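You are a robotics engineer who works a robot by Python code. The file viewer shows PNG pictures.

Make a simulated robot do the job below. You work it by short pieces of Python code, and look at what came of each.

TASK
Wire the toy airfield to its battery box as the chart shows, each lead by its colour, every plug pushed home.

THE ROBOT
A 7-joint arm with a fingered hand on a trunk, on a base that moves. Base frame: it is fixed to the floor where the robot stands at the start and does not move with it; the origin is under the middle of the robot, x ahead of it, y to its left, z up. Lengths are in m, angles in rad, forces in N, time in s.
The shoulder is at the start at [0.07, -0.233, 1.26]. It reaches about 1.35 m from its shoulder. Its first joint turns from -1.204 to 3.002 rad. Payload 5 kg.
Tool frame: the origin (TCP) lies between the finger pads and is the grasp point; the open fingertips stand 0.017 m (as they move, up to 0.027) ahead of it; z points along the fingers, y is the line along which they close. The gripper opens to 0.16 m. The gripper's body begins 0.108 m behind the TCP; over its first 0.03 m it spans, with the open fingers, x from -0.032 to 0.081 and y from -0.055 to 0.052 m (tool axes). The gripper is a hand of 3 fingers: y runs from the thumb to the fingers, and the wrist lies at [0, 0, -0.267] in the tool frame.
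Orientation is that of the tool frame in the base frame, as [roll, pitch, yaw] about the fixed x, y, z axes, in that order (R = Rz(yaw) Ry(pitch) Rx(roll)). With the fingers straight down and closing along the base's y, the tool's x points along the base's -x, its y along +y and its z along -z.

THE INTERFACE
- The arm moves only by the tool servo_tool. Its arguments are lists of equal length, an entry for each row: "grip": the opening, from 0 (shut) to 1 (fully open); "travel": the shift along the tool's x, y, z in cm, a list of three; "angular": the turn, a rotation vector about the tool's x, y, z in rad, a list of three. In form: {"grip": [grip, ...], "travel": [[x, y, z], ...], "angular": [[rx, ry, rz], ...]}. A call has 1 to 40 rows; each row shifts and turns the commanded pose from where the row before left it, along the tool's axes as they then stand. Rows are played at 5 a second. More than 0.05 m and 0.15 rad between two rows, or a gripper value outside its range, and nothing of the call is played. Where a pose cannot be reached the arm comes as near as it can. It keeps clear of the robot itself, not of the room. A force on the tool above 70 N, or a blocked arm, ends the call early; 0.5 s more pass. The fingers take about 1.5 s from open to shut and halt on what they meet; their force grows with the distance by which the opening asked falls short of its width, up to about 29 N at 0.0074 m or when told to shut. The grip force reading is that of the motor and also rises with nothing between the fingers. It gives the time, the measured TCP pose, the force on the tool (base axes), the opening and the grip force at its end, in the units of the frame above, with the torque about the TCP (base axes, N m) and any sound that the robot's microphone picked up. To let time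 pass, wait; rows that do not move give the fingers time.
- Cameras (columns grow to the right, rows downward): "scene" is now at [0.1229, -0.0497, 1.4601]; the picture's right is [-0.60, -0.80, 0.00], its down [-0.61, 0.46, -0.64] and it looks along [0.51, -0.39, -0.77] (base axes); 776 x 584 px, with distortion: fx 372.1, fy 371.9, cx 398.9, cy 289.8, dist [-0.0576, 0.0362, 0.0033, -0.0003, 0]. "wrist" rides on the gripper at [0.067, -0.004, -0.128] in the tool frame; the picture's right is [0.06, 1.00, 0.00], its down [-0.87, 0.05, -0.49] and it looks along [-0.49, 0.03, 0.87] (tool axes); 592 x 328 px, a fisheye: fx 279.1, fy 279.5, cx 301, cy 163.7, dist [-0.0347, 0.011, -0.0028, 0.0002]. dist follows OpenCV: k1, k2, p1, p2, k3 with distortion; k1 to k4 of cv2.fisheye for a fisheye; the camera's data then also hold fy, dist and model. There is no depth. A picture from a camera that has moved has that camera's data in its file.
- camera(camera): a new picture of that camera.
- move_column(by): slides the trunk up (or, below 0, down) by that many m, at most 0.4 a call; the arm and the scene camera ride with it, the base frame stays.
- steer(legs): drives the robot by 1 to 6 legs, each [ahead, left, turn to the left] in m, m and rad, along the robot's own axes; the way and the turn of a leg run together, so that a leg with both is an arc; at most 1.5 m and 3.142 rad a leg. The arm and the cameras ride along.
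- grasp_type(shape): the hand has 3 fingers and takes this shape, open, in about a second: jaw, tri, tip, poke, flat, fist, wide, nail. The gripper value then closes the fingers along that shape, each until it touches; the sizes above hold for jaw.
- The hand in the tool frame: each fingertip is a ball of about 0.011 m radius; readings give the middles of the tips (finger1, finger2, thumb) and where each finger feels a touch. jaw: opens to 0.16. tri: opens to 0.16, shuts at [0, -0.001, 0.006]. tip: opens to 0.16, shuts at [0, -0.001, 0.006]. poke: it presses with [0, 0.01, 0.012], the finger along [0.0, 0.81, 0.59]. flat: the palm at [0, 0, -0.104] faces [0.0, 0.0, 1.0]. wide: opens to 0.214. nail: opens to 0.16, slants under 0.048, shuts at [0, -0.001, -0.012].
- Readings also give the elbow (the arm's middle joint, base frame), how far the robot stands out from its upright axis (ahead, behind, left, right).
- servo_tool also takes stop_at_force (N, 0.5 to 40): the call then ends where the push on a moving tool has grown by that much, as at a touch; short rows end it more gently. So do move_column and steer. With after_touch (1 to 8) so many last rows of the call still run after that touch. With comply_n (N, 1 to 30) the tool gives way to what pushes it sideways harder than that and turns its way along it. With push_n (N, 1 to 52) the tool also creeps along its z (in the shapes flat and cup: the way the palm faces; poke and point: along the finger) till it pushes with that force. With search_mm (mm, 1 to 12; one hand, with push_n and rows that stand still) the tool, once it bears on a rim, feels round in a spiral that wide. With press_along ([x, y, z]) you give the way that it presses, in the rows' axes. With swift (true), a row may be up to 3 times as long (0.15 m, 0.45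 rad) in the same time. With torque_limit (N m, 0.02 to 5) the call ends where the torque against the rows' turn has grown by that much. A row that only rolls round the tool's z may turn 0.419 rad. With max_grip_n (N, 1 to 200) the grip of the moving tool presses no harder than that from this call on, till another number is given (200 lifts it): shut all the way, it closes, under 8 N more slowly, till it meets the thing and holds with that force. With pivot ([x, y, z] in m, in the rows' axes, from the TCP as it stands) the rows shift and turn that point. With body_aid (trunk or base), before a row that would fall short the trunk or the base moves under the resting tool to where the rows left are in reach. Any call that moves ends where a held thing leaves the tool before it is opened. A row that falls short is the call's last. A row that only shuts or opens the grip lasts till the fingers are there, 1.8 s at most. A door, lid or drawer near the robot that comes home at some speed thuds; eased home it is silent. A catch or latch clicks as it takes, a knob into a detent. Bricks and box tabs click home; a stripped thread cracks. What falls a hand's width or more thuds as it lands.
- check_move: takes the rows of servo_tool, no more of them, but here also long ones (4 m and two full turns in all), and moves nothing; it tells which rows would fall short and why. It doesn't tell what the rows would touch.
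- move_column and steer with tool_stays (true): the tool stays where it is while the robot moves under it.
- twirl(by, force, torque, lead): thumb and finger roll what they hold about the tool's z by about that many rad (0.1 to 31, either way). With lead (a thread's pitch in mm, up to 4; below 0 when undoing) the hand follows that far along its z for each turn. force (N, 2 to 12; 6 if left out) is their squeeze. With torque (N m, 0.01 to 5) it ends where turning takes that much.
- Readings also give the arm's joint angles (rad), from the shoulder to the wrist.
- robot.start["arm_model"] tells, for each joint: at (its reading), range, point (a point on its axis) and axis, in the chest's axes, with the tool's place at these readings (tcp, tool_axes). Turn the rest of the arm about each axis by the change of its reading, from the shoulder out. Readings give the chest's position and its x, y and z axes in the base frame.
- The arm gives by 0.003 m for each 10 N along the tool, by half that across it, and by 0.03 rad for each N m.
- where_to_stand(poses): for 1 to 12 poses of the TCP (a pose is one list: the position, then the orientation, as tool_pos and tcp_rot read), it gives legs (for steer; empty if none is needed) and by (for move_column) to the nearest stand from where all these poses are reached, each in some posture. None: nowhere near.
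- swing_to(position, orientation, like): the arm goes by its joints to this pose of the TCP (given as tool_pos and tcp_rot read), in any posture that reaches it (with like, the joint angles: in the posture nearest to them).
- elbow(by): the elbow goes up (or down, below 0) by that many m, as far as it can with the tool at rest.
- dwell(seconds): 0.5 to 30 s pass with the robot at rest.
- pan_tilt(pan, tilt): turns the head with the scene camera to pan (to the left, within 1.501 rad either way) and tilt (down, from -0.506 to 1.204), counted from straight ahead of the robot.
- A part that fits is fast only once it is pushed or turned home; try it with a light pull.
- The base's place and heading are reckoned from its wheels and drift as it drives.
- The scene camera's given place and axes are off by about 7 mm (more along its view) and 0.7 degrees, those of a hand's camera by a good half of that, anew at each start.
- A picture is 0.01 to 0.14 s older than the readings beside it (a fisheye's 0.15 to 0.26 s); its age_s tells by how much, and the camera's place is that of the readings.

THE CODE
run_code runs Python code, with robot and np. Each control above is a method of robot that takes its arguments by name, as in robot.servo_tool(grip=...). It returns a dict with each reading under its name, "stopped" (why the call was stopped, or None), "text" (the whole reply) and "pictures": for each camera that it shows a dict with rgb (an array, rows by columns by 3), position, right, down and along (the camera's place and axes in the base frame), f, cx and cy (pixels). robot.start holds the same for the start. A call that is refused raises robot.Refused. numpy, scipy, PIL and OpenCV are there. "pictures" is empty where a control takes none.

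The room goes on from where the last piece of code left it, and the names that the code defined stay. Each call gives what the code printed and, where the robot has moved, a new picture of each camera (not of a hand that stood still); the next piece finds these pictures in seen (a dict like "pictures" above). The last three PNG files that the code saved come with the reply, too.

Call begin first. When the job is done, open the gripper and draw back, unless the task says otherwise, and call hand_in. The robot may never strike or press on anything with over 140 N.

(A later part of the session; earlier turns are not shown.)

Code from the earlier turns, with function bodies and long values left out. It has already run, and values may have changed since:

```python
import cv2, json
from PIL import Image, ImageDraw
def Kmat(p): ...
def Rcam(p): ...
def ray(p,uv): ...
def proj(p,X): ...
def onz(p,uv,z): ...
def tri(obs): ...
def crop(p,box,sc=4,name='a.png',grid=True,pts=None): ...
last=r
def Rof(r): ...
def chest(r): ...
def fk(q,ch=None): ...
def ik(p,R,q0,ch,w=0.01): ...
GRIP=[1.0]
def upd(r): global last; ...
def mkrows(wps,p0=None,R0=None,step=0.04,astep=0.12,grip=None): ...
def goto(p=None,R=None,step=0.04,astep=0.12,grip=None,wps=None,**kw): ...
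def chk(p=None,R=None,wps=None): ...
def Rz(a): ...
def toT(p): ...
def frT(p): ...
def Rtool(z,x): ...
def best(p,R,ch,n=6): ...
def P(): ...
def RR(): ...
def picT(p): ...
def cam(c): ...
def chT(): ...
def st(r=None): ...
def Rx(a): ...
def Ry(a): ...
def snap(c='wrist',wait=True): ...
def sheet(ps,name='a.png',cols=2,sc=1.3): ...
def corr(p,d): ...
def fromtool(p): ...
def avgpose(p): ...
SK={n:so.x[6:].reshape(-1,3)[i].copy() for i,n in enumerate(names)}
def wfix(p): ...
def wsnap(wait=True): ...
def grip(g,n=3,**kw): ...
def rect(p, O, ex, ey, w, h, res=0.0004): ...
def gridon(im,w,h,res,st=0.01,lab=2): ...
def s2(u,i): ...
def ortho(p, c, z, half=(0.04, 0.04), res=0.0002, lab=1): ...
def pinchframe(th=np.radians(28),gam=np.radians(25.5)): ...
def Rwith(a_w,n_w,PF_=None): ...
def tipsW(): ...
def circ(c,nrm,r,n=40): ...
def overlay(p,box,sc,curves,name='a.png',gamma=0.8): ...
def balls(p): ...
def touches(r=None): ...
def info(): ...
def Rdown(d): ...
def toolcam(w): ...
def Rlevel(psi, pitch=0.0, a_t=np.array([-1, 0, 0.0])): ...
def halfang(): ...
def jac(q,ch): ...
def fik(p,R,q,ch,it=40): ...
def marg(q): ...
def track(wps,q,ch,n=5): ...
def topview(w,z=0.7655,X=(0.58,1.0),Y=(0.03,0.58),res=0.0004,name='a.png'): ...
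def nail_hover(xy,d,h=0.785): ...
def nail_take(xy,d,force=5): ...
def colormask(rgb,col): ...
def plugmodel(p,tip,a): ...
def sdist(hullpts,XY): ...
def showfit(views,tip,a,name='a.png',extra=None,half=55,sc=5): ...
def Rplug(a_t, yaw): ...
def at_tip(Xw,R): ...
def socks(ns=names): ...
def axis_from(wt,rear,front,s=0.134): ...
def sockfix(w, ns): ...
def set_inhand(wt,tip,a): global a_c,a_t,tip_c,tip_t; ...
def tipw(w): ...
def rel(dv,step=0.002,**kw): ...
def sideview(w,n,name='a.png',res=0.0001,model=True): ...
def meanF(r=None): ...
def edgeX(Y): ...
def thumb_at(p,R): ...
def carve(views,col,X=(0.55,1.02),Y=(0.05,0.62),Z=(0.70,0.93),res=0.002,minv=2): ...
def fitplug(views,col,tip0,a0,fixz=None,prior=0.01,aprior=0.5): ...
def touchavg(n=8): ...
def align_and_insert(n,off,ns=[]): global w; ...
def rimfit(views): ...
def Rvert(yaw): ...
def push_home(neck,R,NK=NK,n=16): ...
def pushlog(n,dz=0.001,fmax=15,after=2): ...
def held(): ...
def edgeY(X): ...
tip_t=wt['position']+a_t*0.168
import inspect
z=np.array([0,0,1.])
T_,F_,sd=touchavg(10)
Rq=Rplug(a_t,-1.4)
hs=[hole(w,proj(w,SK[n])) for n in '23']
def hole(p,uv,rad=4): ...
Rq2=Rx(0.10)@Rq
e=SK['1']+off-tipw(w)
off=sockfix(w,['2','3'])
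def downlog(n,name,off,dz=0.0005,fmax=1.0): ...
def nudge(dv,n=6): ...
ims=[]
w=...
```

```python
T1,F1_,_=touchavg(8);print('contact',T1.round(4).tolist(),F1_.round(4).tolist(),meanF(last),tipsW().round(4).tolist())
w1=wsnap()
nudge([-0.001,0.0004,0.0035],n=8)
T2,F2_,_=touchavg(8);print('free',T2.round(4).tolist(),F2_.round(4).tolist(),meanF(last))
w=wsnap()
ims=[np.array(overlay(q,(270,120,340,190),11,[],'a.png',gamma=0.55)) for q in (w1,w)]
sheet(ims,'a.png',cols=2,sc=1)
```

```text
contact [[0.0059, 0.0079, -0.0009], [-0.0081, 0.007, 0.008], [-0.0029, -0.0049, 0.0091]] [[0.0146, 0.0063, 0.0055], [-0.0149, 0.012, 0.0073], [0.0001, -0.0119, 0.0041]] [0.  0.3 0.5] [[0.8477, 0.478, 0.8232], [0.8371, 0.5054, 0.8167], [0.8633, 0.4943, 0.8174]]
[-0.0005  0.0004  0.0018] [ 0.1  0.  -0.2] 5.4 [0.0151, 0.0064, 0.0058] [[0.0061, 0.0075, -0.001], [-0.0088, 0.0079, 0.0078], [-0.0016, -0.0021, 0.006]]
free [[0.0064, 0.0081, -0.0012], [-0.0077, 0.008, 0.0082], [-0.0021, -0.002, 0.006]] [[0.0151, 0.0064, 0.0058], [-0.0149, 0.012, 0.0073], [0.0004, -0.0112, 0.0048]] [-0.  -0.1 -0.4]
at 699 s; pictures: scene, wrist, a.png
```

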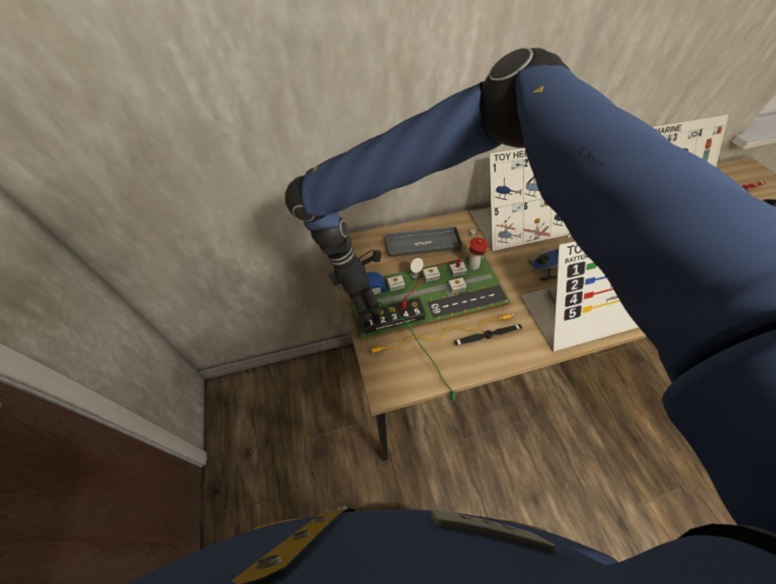

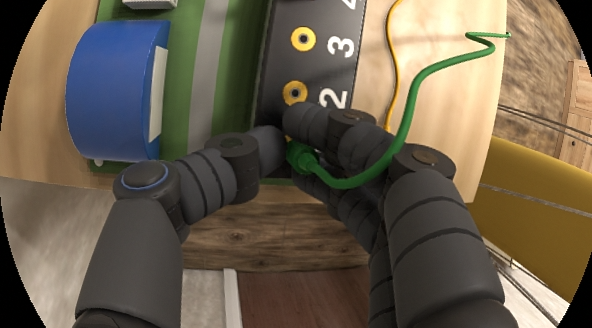

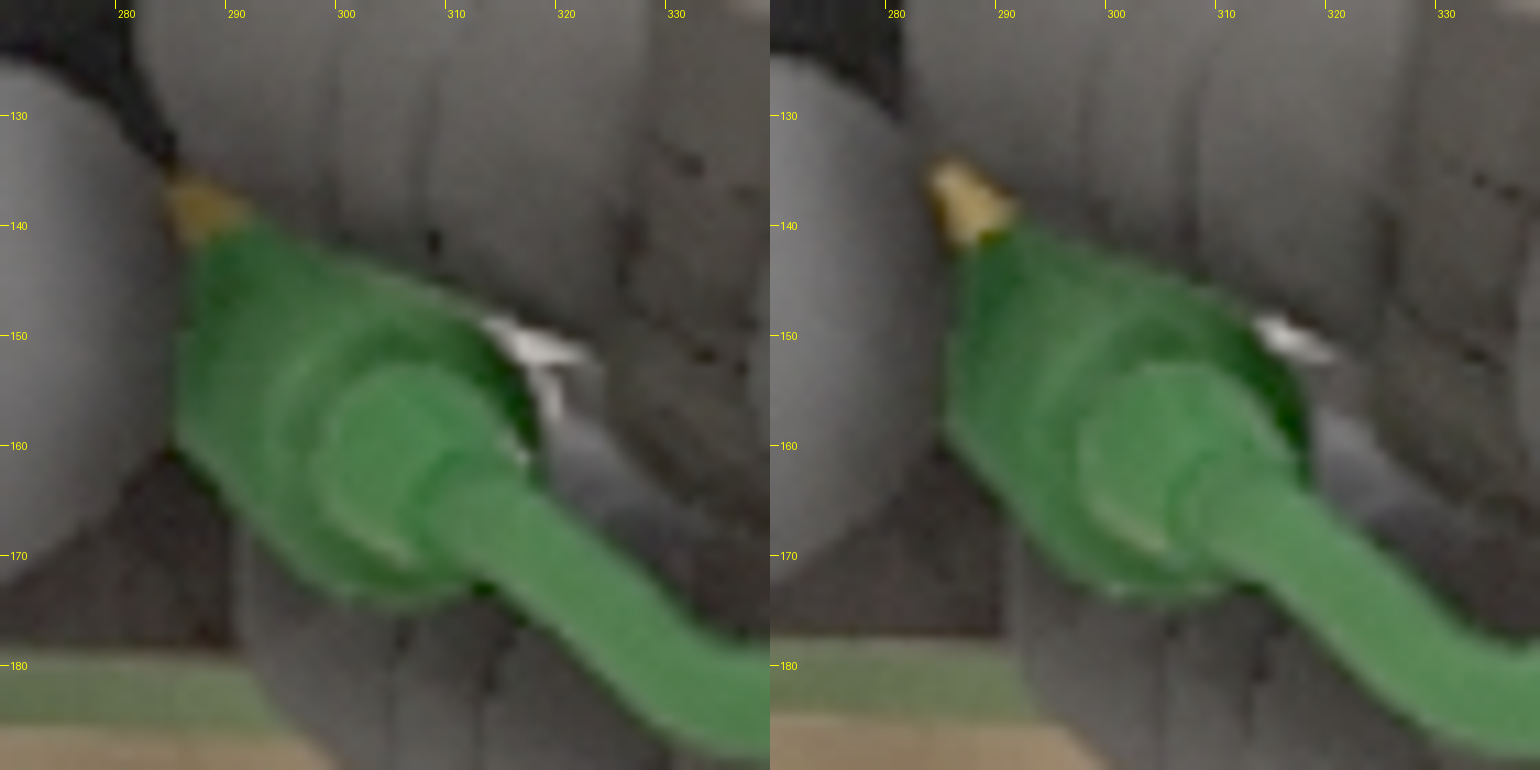

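```python
Rv=Rvert(-1.45);print(Rv.round(2))
wps=[([0.847,0.495,0.87],RR()),([0.78,0.46,0.96],Rv),([0.68,0.40,1.04],Rv),([0.645,0.37,1.10],Rv)]
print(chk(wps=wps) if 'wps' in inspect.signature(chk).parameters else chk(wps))
```

```text
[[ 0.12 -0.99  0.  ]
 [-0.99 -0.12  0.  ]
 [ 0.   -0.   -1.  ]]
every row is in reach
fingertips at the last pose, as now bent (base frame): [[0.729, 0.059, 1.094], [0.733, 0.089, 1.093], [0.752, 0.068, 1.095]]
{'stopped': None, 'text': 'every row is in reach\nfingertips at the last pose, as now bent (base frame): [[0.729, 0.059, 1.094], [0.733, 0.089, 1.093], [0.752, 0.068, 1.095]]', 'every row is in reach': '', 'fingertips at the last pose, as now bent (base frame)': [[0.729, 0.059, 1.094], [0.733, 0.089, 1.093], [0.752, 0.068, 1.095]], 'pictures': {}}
at 699 s; pictures: scene, wrist
```

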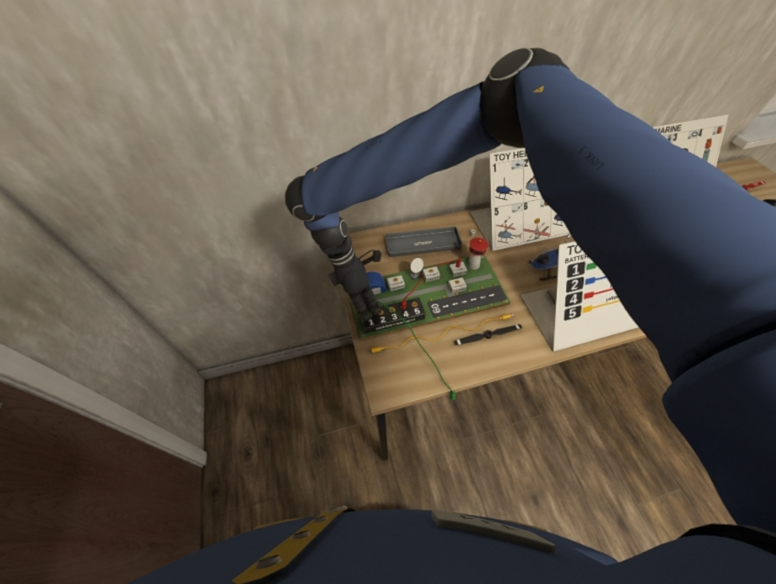

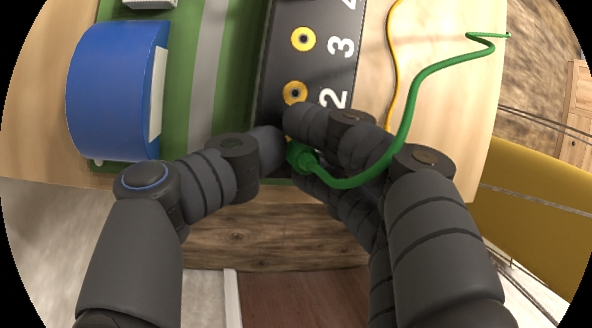

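```python
goto(wps=wps[:2],step=0.012,astep=0.05);w=wsnap();info()
goto(wps=wps[2:3],step=0.012,astep=0.05);w=wsnap();info()
```

```text
t 702.9 p [0.7805 0.4584 0.9612] F [-0.3  0.6 -0.4] op 0.0 gf 5.1 tips [[0.0151, 0.0064, 0.0058], [-0.0149, 0.012, 0.0073], [0.0004, -0.0112, 0.0048]] touch [[0.0061, 0.0078, -0.0014], [-0.0086, 0.0078, 0.0072], [-0.0015, -0.0017, 0.0057]] h [0.1955 0.1939 0.1964] {}
t 706.4 p [0.6808 0.4025 1.0396] F [-0.8 -0.  -0.3] op 0.0 gf 5.0 tips [[0.0151, 0.0064, 0.0058], [-0.0149, 0.012, 0.0073], [0.0004, -0.0112, 0.0048]] touch [[0.0062, 0.0082, -0.001], [-0.0081, 0.0072, 0.0071], [-0.0019, -0.002, 0.0062]] h [0.2737 0.2723 0.2748] {}
at 706 s; pictures: scene, wrist
```

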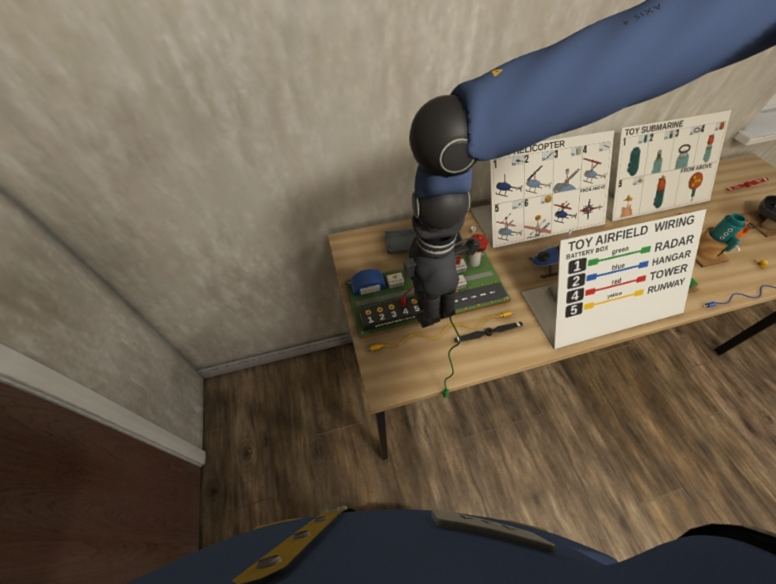

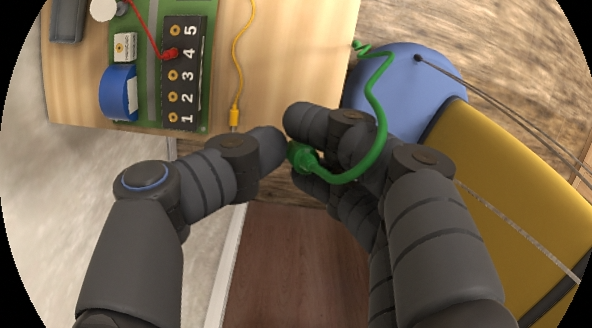

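```python
goto([0.68,0.40,1.105],Rv,step=0.012);Rv2=Rvert(-1.1)
goto([0.72,0.30,1.105],Rv2,step=0.012,astep=0.04);upd(robot.dwell(seconds=3));w=wsnap();s=cam('scene');info()
crop(s,(380,220,560,420),5,'a.png');crop(w,(220,0,440,200),4,'b.png')
```

```text
t 714.1 p [0.7202 0.299  1.1056] F [ 0.1 -0.3 -0.5] op 0.0 gf 5.2 tips [[0.0151, 0.0064, 0.0058], [-0.0149, 0.012, 0.0073], [0.0004, -0.0112, 0.0048]] touch [[0.0059, 0.0074, 0.0], [-0.0079, 0.0078, 0.0083], [-0.0004, -0.0022, 0.0068]] h [0.3399 0.3383 0.3407] {}
at 714 s; pictures: scene, wrist, a.png, b.png
```

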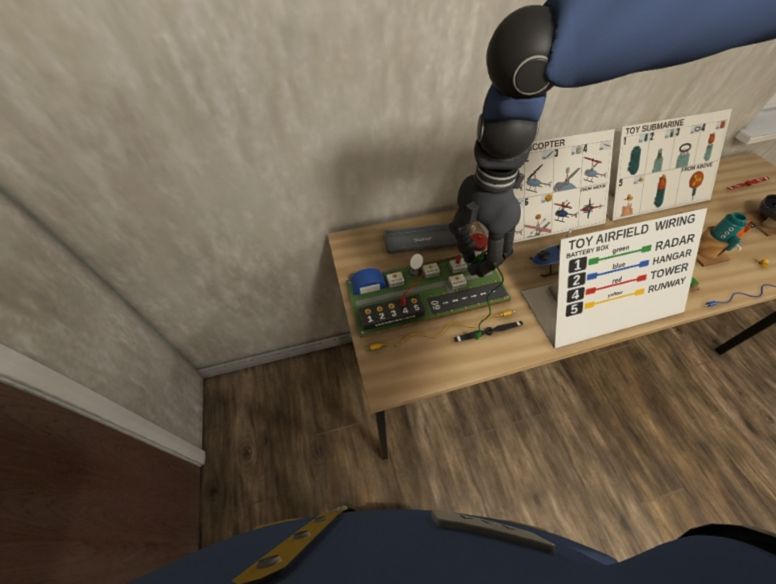

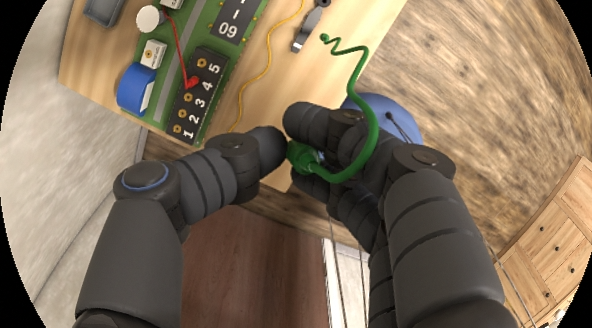

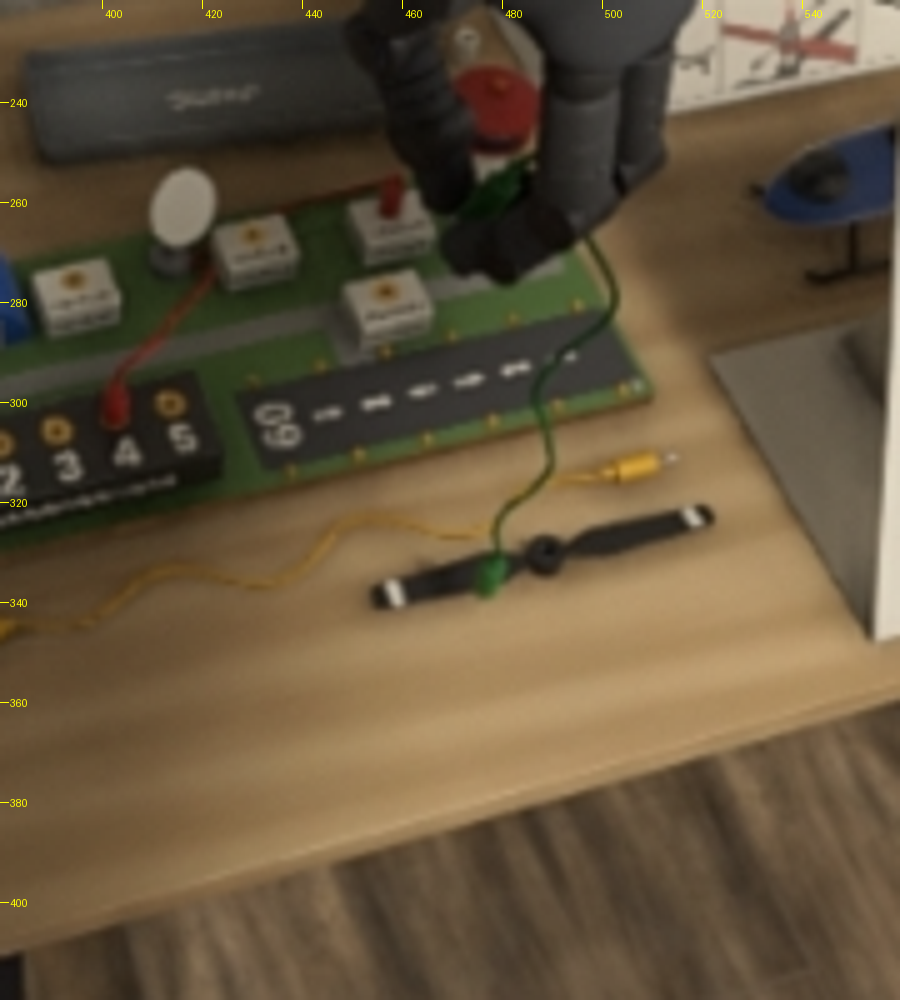

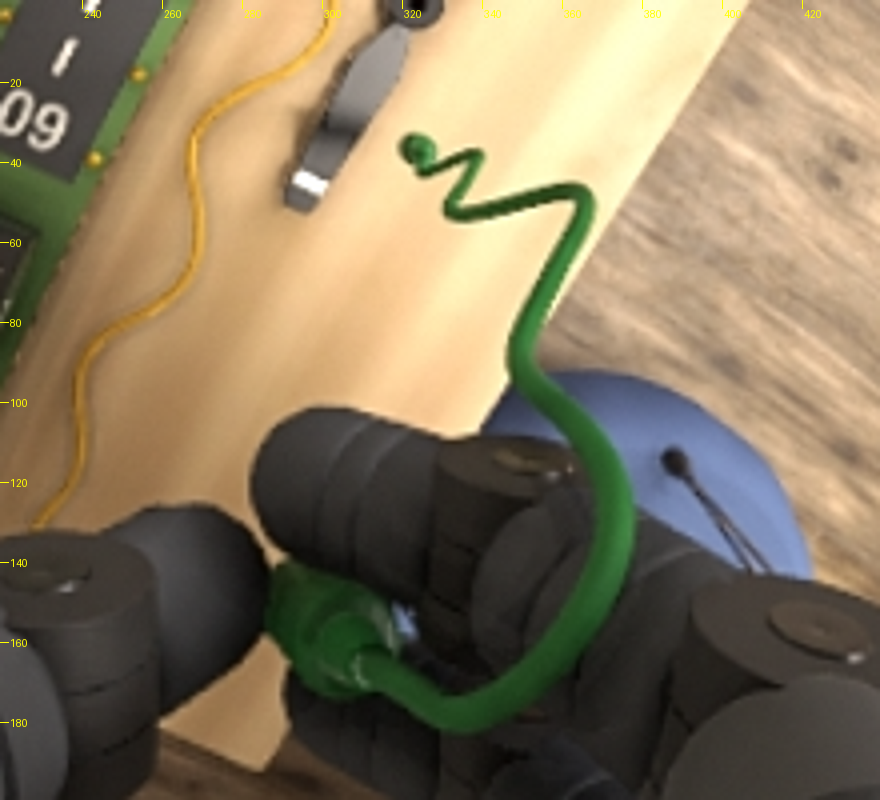

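```python
X=tri([s,w],[(477.5,334.5),(323.5,37)]) if 'ps' in inspect.signature(tri).parameters or len(inspect.signature(tri).parameters)==2 else None
print(X, P(), w['position'], s['position'])
crop(w,(303,17,343,57),18,'a.png')
```

```text
None [0.7202 0.299  1.1056] [0.7507 0.2424 1.225 ] [0.3035 0.5502 1.651 ]
at 714 s; pictures: a.png
```

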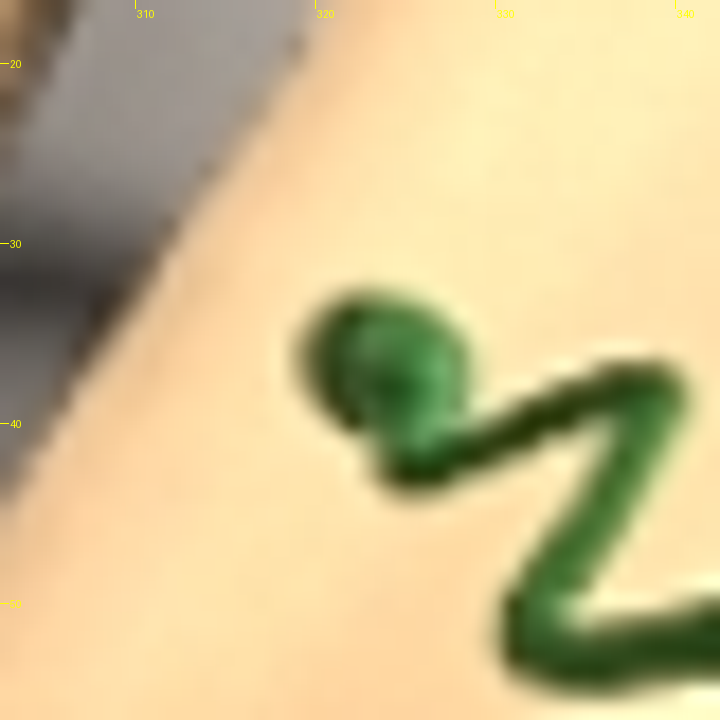

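```python
X,res=tri([(s,np.array([477.5,334.7])),(w,np.array([323.7,37.0]))]);print(X,res,X-P())
for n,u in [('5',(413.7,300.3)),('HANGAR',(394.3,275.5)),('RADAR',(430.3,266.8)),('RUNWAY',(457,277.8))]: print(n,proj(s,SK[n])-u)
for n in ['1','2','3','5','HANGAR','RADAR']: print(n,proj(w,SK[n]))
showfit([w,s],X-[0,0,0.0255],[0,0,-1.],half=20,sc=14)
overlay(w,(120,0,240,150),6,[circ(SK[n],z,0.0072) for n in SK],'b.png',gamma=1)
```

```text
[0.6997 0.244  0.8021] [array([-0.9, -0.2]), array([ 1.4, -0.6])] [-0.0205 -0.0549 -0.3035]
5 [ 0.2776 -1.9491]
HANGAR [ 0.5167 -1.4709]
RADAR [-0.3166 -2.0123]
RUNWAY [-0.8255 -2.0935]
1 [175.9897 127.5431]
2 [181.1486 111.9698]
3 [186.8866  95.698 ]
5 [200.5892  61.0104]
HANGAR [146.5798  52.4971]
RADAR [168.1039  -8.7962]
Traceback (most recent call last):
  File "code105", line 5, in <module>
    showfit([w,s],X-[0,0,0.0255],[0,0,-1.],half=20,sc=14)
    ~~~~~~~^^^^^^^^^^^^^^^^^^^^^^^^^^^^^^^^^^^^^^^^^^^^^^
  File "code47", line 46, in showfit
    u=proj(p,tip-a*0.02);b=(int(u[0])-half,int(u[1])-half,int(u[0])+half,int(u[1])+half)
                 ~^~~~~
TypeError: can't multiply sequence by non-int of type 'float'
at 714 s; pictures: none, as the robot has not moved
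```

```python
HO=X-P()-np.array([0,0,0.0255])  # pin tip from TCP
tgt=SK['RADAR']-HO
wps=[([0.72,0.30,1.235],Rv2),([tgt[0],tgt[1],1.235],Rv2)]
r=chk(wps=wps+[(tgt,Rv2)])
if 'every row' in r['text']:
    goto(wps=wps[:1],step=0.015);goto(wps=wps[1:],step=0.010);upd(robot.dwell(seconds=4))
    goto(tgt+[0,0,0.085],Rv2,step=0.008);upd(robot.dwell(seconds=3))
    w=wsnap();s=cam('scene');info()
    overlay(w,(260,0,400,140),7,[circ(SK[n],z,0.0072) for n in SK],'b.png',gamma=1)
    crop(s,(380,200,500,320),8,'a.png')
```

```text
every row is in reach
fingertips at the last pose, as now bent (base frame): [[1.028, -0.105, 1.117], [1.022, -0.075, 1.116], [1.046, -0.089, 1.118]]
t 731.6 p [0.9797 0.3453 1.2065] F [-0.  -0.1 -0.4] op 0.0 gf 4.9 tips [[0.0151, 0.0064, 0.0058], [-0.0149, 0.012, 0.0073], [0.0004, -0.0112, 0.0048]] touch [[0.006, 0.0082, -0.0003], [-0.008, 0.0082, 0.0076], [-0.0006, -0.0027, 0.0064]] h [0.4407 0.4392 0.4417] {}
at 732 s; pictures: scene, wrist, b.png, a.png
```

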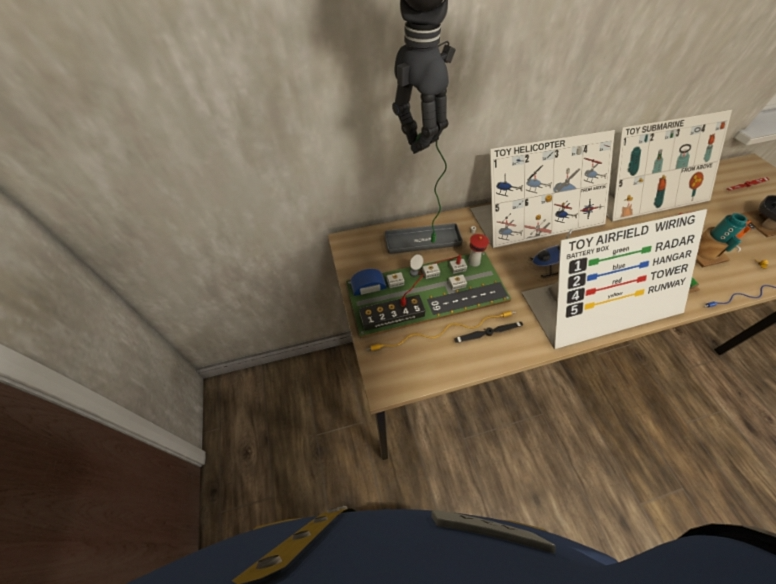

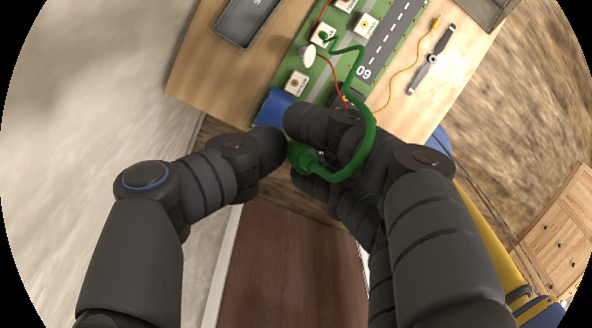

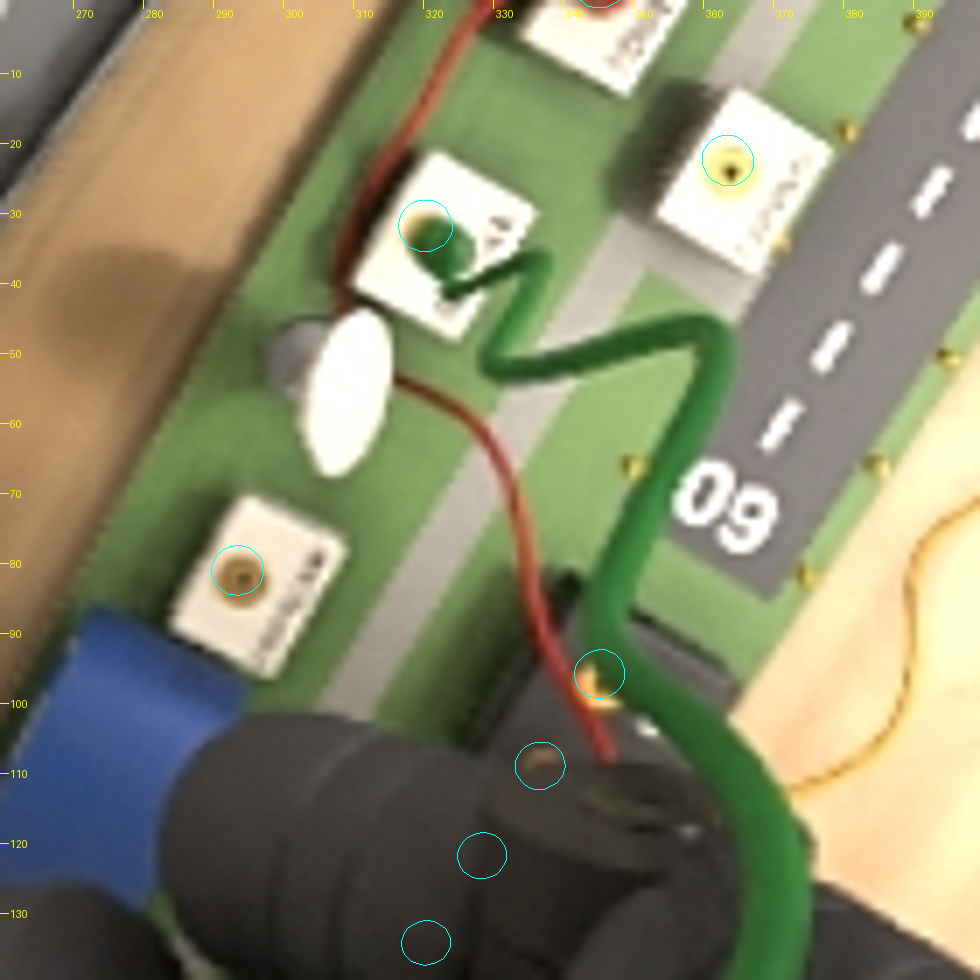

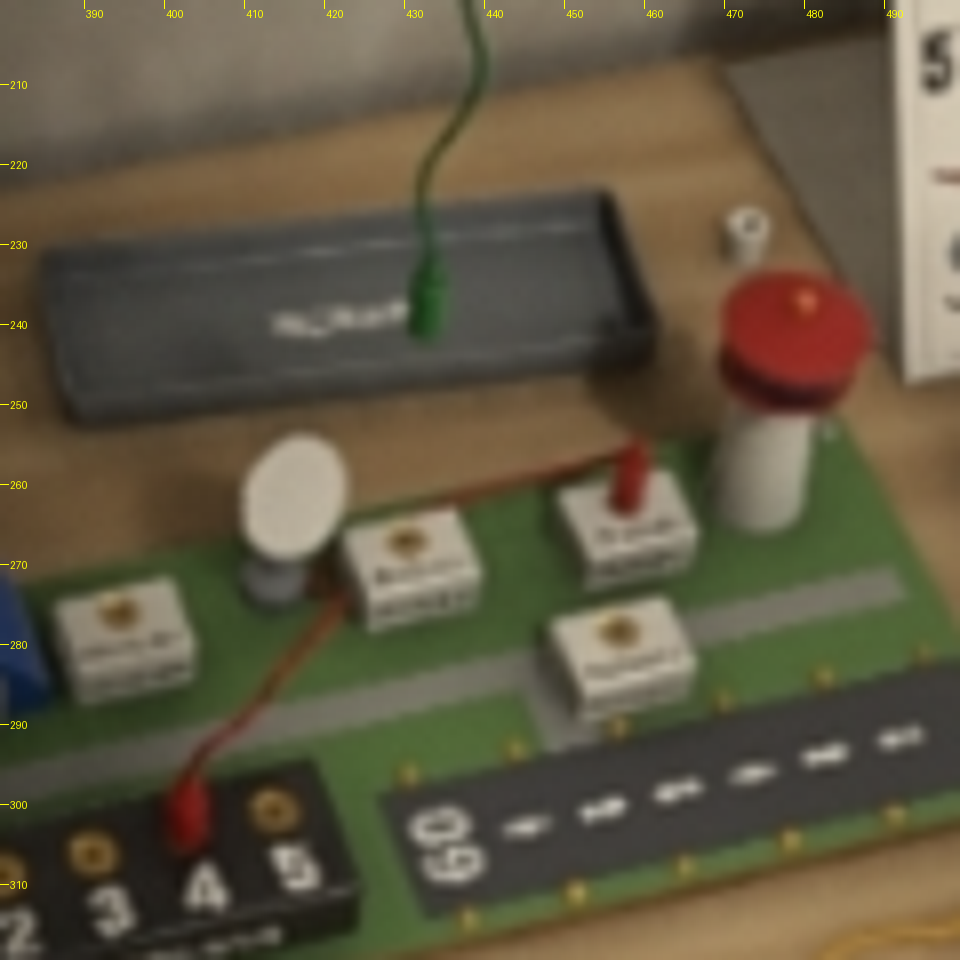

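```python
def darkspot(p,uv,r=2.2,it=3):
    im=p['rgb'].astype(float)[:,:,0];c=np.array(uv,float)
    Y,X=np.mgrid[0:im.shape[0],0:im.shape[1]]
    m=(X-c[0])**2+(Y-c[1])**2<r*r
    j=np.argmin(np.where(m,cv2.GaussianBlur(im,(0,0),0.5),999));c=np.array([X.flat[j],Y.flat[j]],float)
    m=(abs(X-c[0])<=1)&(abs(Y-c[1])<=1);ww=np.clip(np.percentile(im[m],85)-im,0,None)*m
    return np.array([(X*ww).sum(),(Y*ww).sum()])/ww.sum()
def ringc(p,uv,r=5.5):
    im=p['rgb'].astype(float);c=np.array(uv,float);Y,X=np.mgrid[0:im.shape[0],0:im.shape[1]]
    sat=np.clip((im[:,:,0]-im[:,:,2])/(im[:,:,0]+10),0,None)
    for i in range(6):
        m=(X-c[0])**2+(Y-c[1])**2<r*r;ww=np.clip(sat-np.percentile(sat[m],25)-0.02,0,None)*m
        ww=np.minimum(ww,np.percentile(ww[m],75));c=np.array([(X*ww).sum(),(Y*ww).sum()])/ww.sum()
    return c
dw=[];ds=[]
for n in ['HANGAR','RUNWAY']:
    u=proj(w,SK[n]);c=ringc(w,u+[0.6,1.4]);dw.append(c-u);print('w',n,c-u,darkspot(w,c)-u)
for n in ['HANGAR','RUNWAY','RADAR']:
    u=proj(s,SK[n]);c=ringc(s,u+[0,2],r=4);ds.append(c-u);print('s',n,c-u)
X,res=tri([(s,np.array([432.8,238.0])-ds[2]),(w,np.array([322.7,34.8])-np.mean(dw,0))]);print(X,res,X-P())
e=SK['RADAR']+[0,0,0.0255]-X;print(e)
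rel([e[0],e[1],e[2]+0.014],step=0.005);upd(robot.dwell(seconds=4))
w=wsnap();s=cam('scene')
sheet([np.array(overlay(w,(303,17,343,57),18,[],'b.png',gamma=1)),np.array(crop(s,(410,240,450,280),18,'a.png'))],'a.png',cols=2,sc=1)
```

```text
w HANGAR [0.5873 1.5689] [0.8196 1.431 ]
w RUNWAY [0.3527 1.5924] [0.4236 1.7244]
s HANGAR [-1.0145  0.5608]
s RUNWAY [0.2981 1.7383]
s RADAR [-0.2075 -1.6562]
[0.9647 0.2878 0.8978] [array([-0.5, -0. ]), array([ 0.7, -0.5])] [-0.015  -0.0575 -0.3087]
[-0.006   0.0013 -0.0798]
at 739 s; pictures: scene, wrist, b.png, a.png
```

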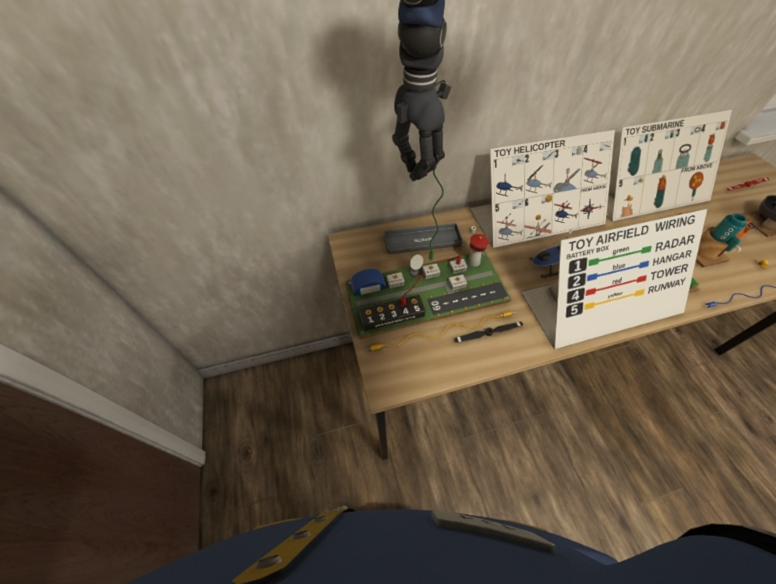

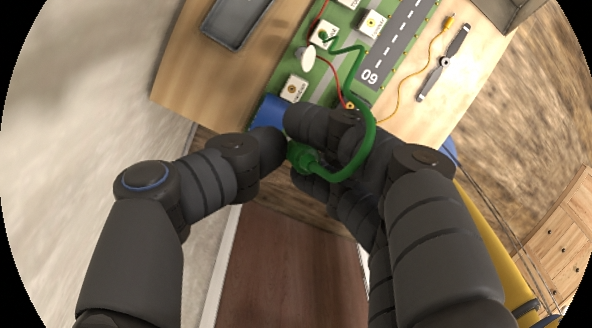

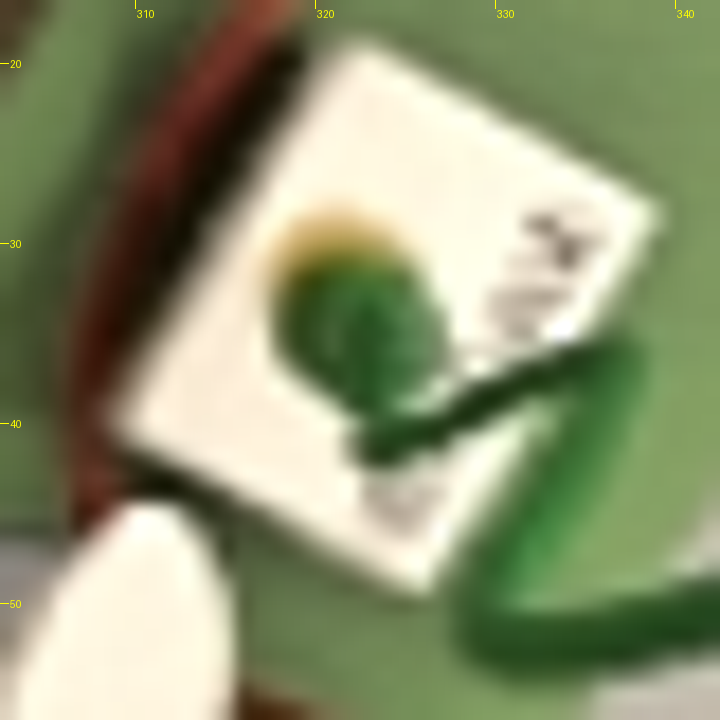

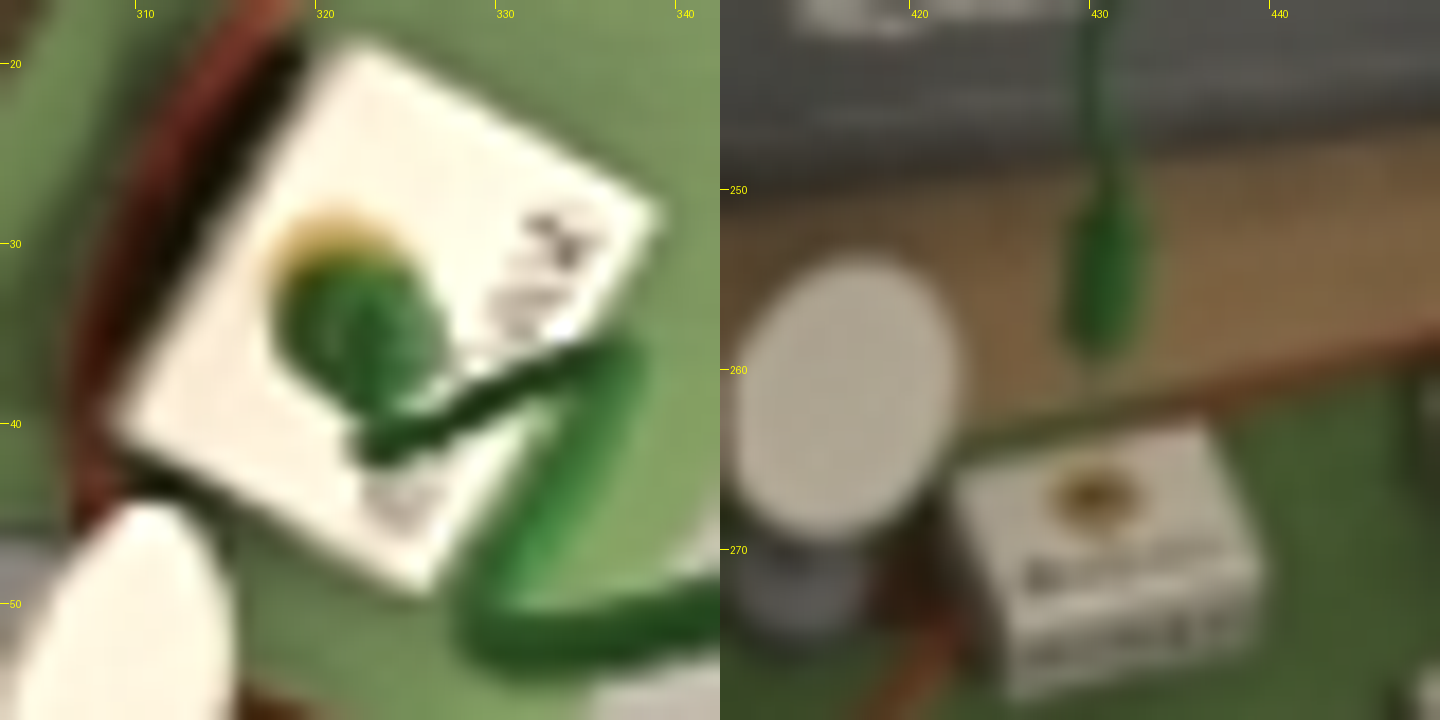

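```python
def wcorr(w,names=('HANGAR','RUNWAY')):
    d=[]
    for n in names:
        u=proj(w,SK[n]);c=darkspot(w,ringc(w,u+[0.6,1.4]));d.append(c-u)
    return np.mean(d,0),np.round(d,2)
def shifted(p,d):
    q=dict(p);q['cx']=p['cx']+d[0];q['cy']=p['cy']+d[1];return q
dwm,dd=wcorr(w);print(dd);w2=shifted(w,dwm);print(proj(w2,SK['RADAR']),proj(w,SK['RADAR']))
s2=shifted(s,np.array([430.2,267.0])-proj(s,SK['RADAR']))
X,res=tri([(s2,np.array([430.7,255.2])),(w2,np.array([322.4,35.2]))]);print(X-SK['RADAR'],res)
X=onz(w2,np.array([322.4,35.2]),X[2]);print(X-SK['RADAR'])
dn=np.array([0,0,-1.]);tp_=X+dn*0.0255
sheet([np.array(overlay(w2,(308,20,338,50),24,plugmodel(w2,tp_,dn)+[circ(SK['RADAR'],z,0.0072)],'b.png',gamma=1)),np.array(overlay(s2,(415,245,445,275),24,plugmodel(s2,tp_,dn)+[circ(SK['RADAR'],z,0.0072)],'b.png',gamma=0.7))],'a.png',cols=2,sc=1)
```

```text
[[0.45 0.51]
 [0.14 0.71]]
[321.4721  32.4996] [321.1746  31.8878]
[0.0017 0.0021 0.0523] [array([-0.2,  0. ]), array([ 0.3, -0.2])]
[0.0018 0.0026 0.0523]
at 739 s; pictures: b.png, a.png
```

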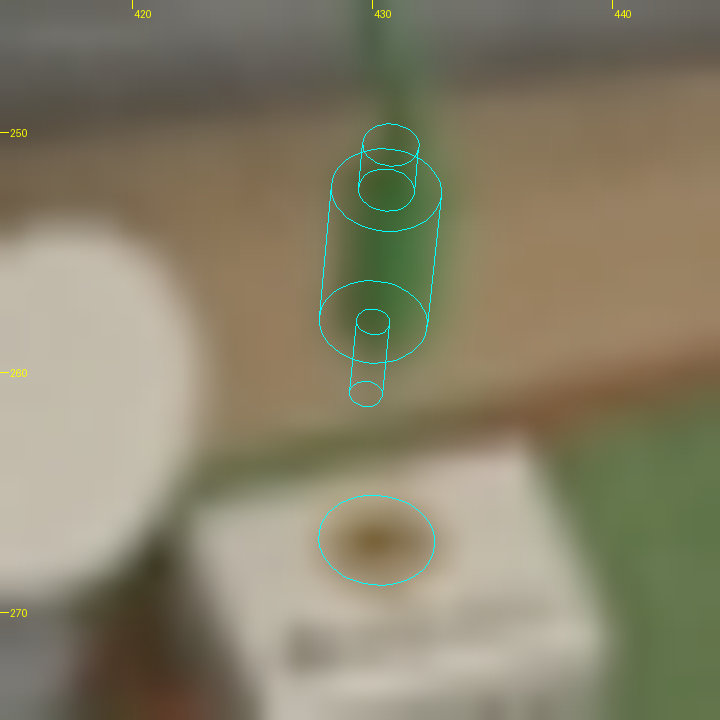

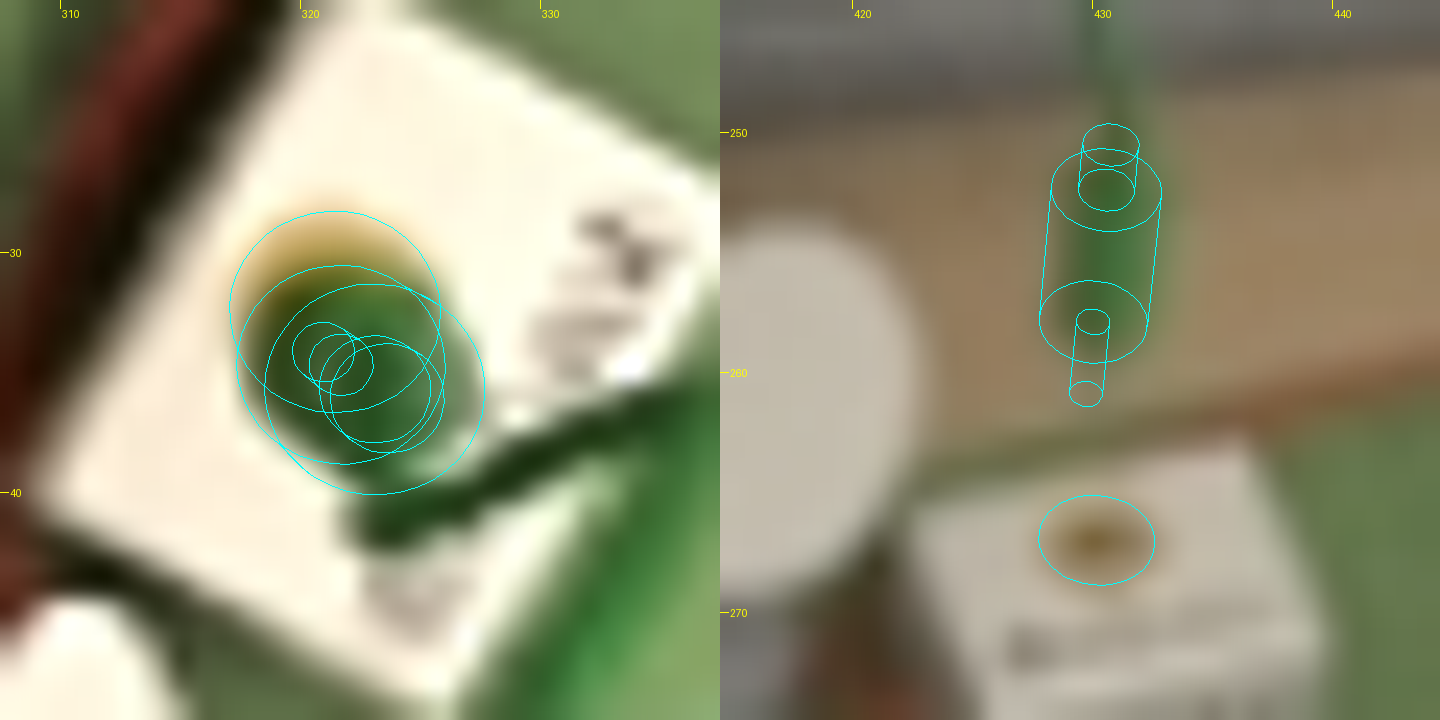

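```python
rel([-0.0016,-0.002,-0.021],step=0.003);upd(robot.dwell(seconds=4));print(P())
ims=[]
for k in range(3):
    w=wsnap();dwm,dd=wcorr(w);w2=shifted(w,dwm);print(dd.tolist(),proj(w2,SK['RADAR']))
    ims.append(np.array(overlay(w2,(308,20,338,50),18,plugmodel(w2,SK['RADAR']+[0,0,0.006],dn)[4:8],'b.png',gamma=1)))
    upd(robot.dwell(seconds=0.5))
s=cam('scene');s2=shifted(s,np.array([430.2,267.0])-proj(s,SK['RADAR']))
ims.append(np.array(overlay(s2,(415,245,445,275),18,plugmodel(s2,SK['RADAR']+[0,0,0.006],dn)[4:8],'b.png',gamma=0.7)))
sheet(ims,'a.png',cols=2,sc=1)
import os;os.remove('b.png')
```

```text
[0.9725 0.3442 1.1198]
[[0.73, 1.2], [0.51, 1.14]] [320.7189  33.9   ]
[[0.68, 1.23], [0.49, 1.1]] [320.723   33.8955]
[[0.68, 1.23], [0.52, 1.11]] [320.7125  33.8951]
at 748 s; pictures: scene, wrist, a.png
```

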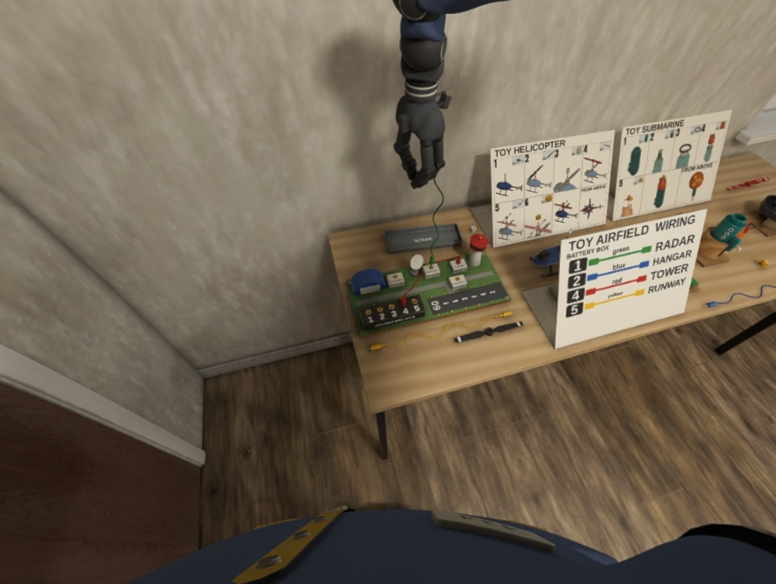

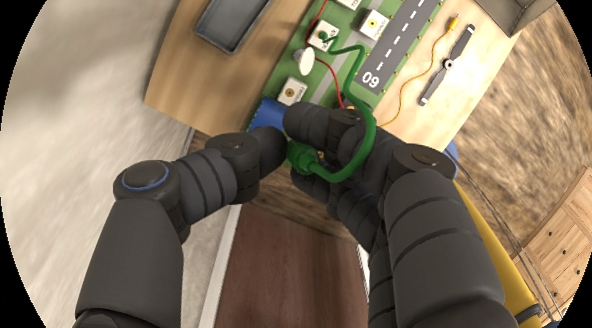

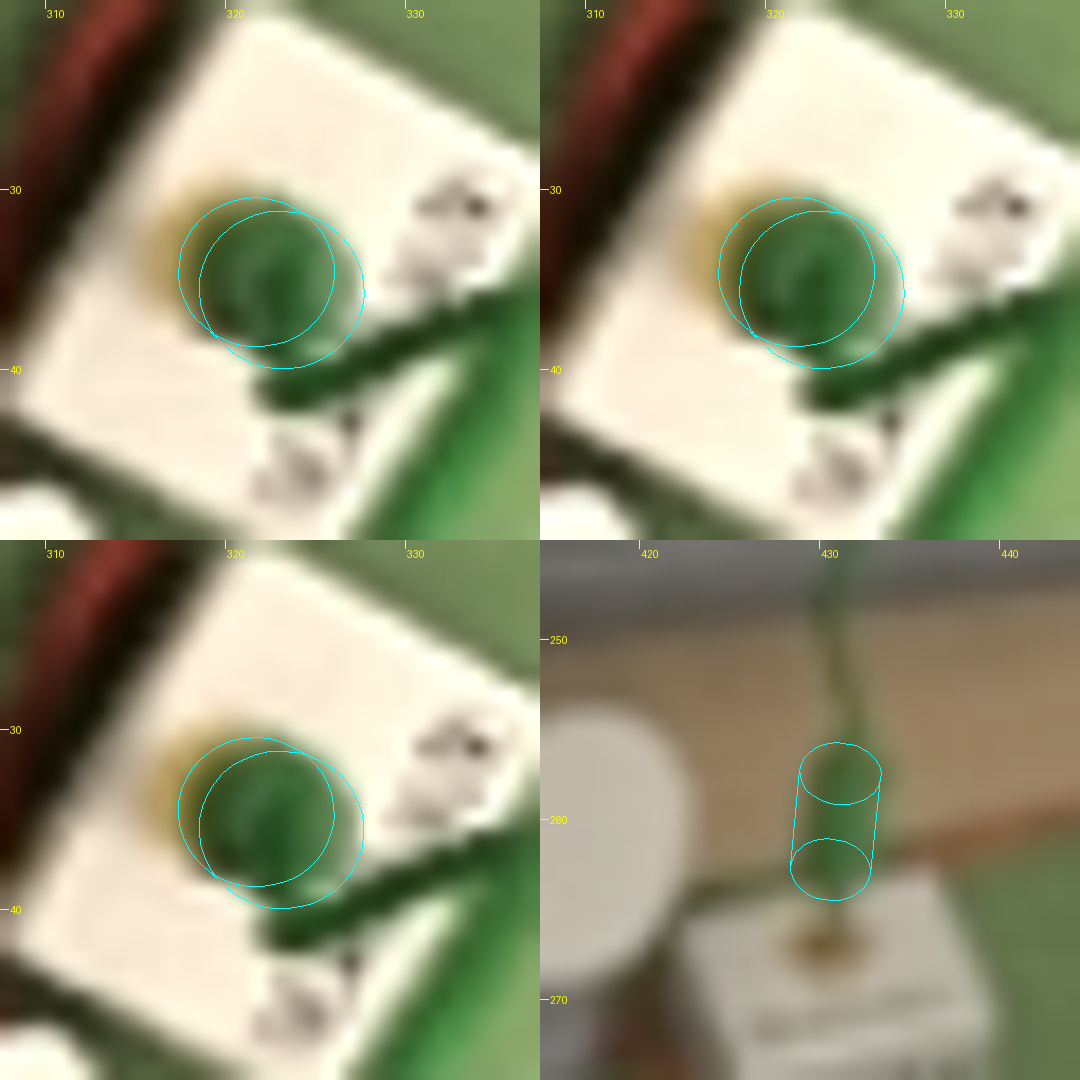

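```python
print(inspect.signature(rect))
def blockview(w,n,res=0.0001,h=0.025,extra=None):
    im=rect(w,SK[n],np.array([0,-1.,0]),np.array([-1.,0,0]),(-h,h),(-h,h),res)
    im=Image.fromarray(im.astype(np.uint8));d=ImageDraw.Draw(im);c=h/res
    for r in (0.0072,): d.ellipse([c-r/res,c-r/res,c+r/res,c+r/res],outline=(255,0,255))
    for k in range(-4,5):
        d.line([(c+k*0.005/res,0),(c+k*0.005/res,2*c)],fill=(0,200,255) if k==0 else (150,200,255),width=1) if k in(0,-3,3) else None
        d.line([(0,c+k*0.005/res),(2*c,c+k*0.005/res)],fill=(0,200,255) if k==0 else (150,200,255),width=1) if k in(0,-2,4) else None
    return np.array(im)
sheet([blockview(w2,n) for n in ['HANGAR','RADAR','RUNWAY']],'a.png',cols=3,sc=1)
print(w['position']-SK['RADAR'])
```

```text
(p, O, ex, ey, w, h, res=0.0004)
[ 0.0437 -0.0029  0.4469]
at 748 s; pictures: a.png
```

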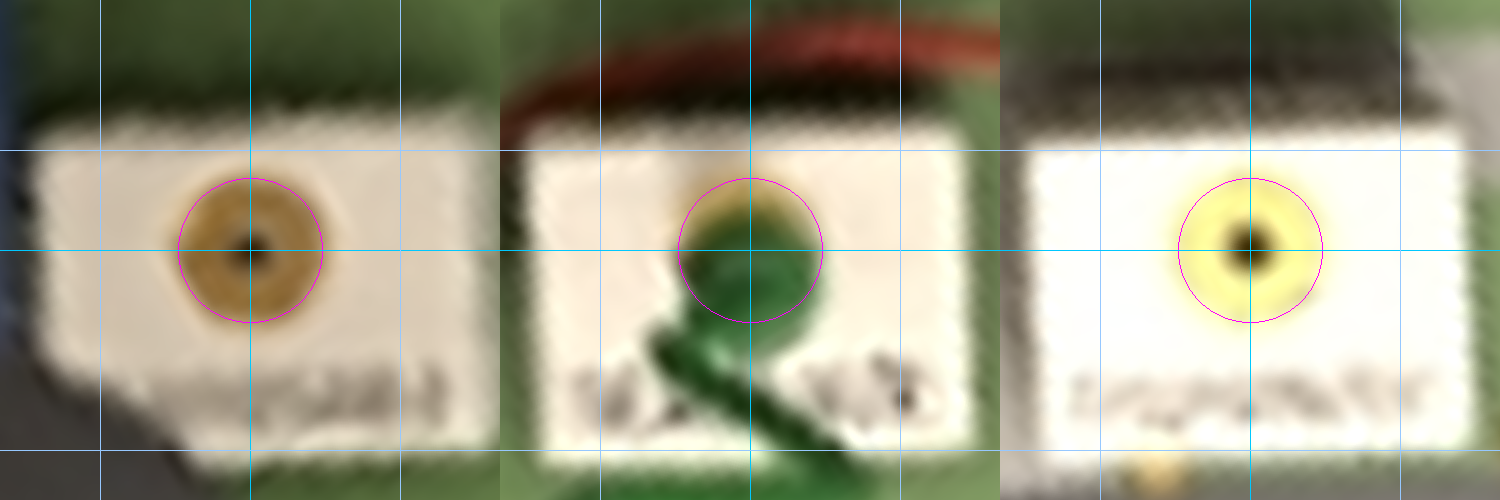

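```python
p0=P().copy();ims=[]
for dz in (0.008,0.016):
    goto(p0-[0,0,dz],step=0.001);upd(robot.dwell(seconds=1.0));print(P()-p0)
    w=wsnap();dwm,dd=wcorr(w);w2=shifted(w,dwm);ims.append(blockview(w2,'RADAR'))
    s=cam('scene');s2=shifted(s,np.array([430.2,267.0])-proj(s,SK['RADAR']))
    ims.append(np.array(overlay(s2,(418,248,443,273),20,plugmodel(s2,SK['RADAR']+[0,0,-0.006],dn)[4:8],'a.png',gamma=0.7)))
sheet(ims,'a.png',cols=2,sc=1)
```

```text
[-0.0008 -0.0007 -0.0084]
[ 0.0012 -0.0003 -0.0151]
at 756 s; pictures: scene, wrist, a.png
```

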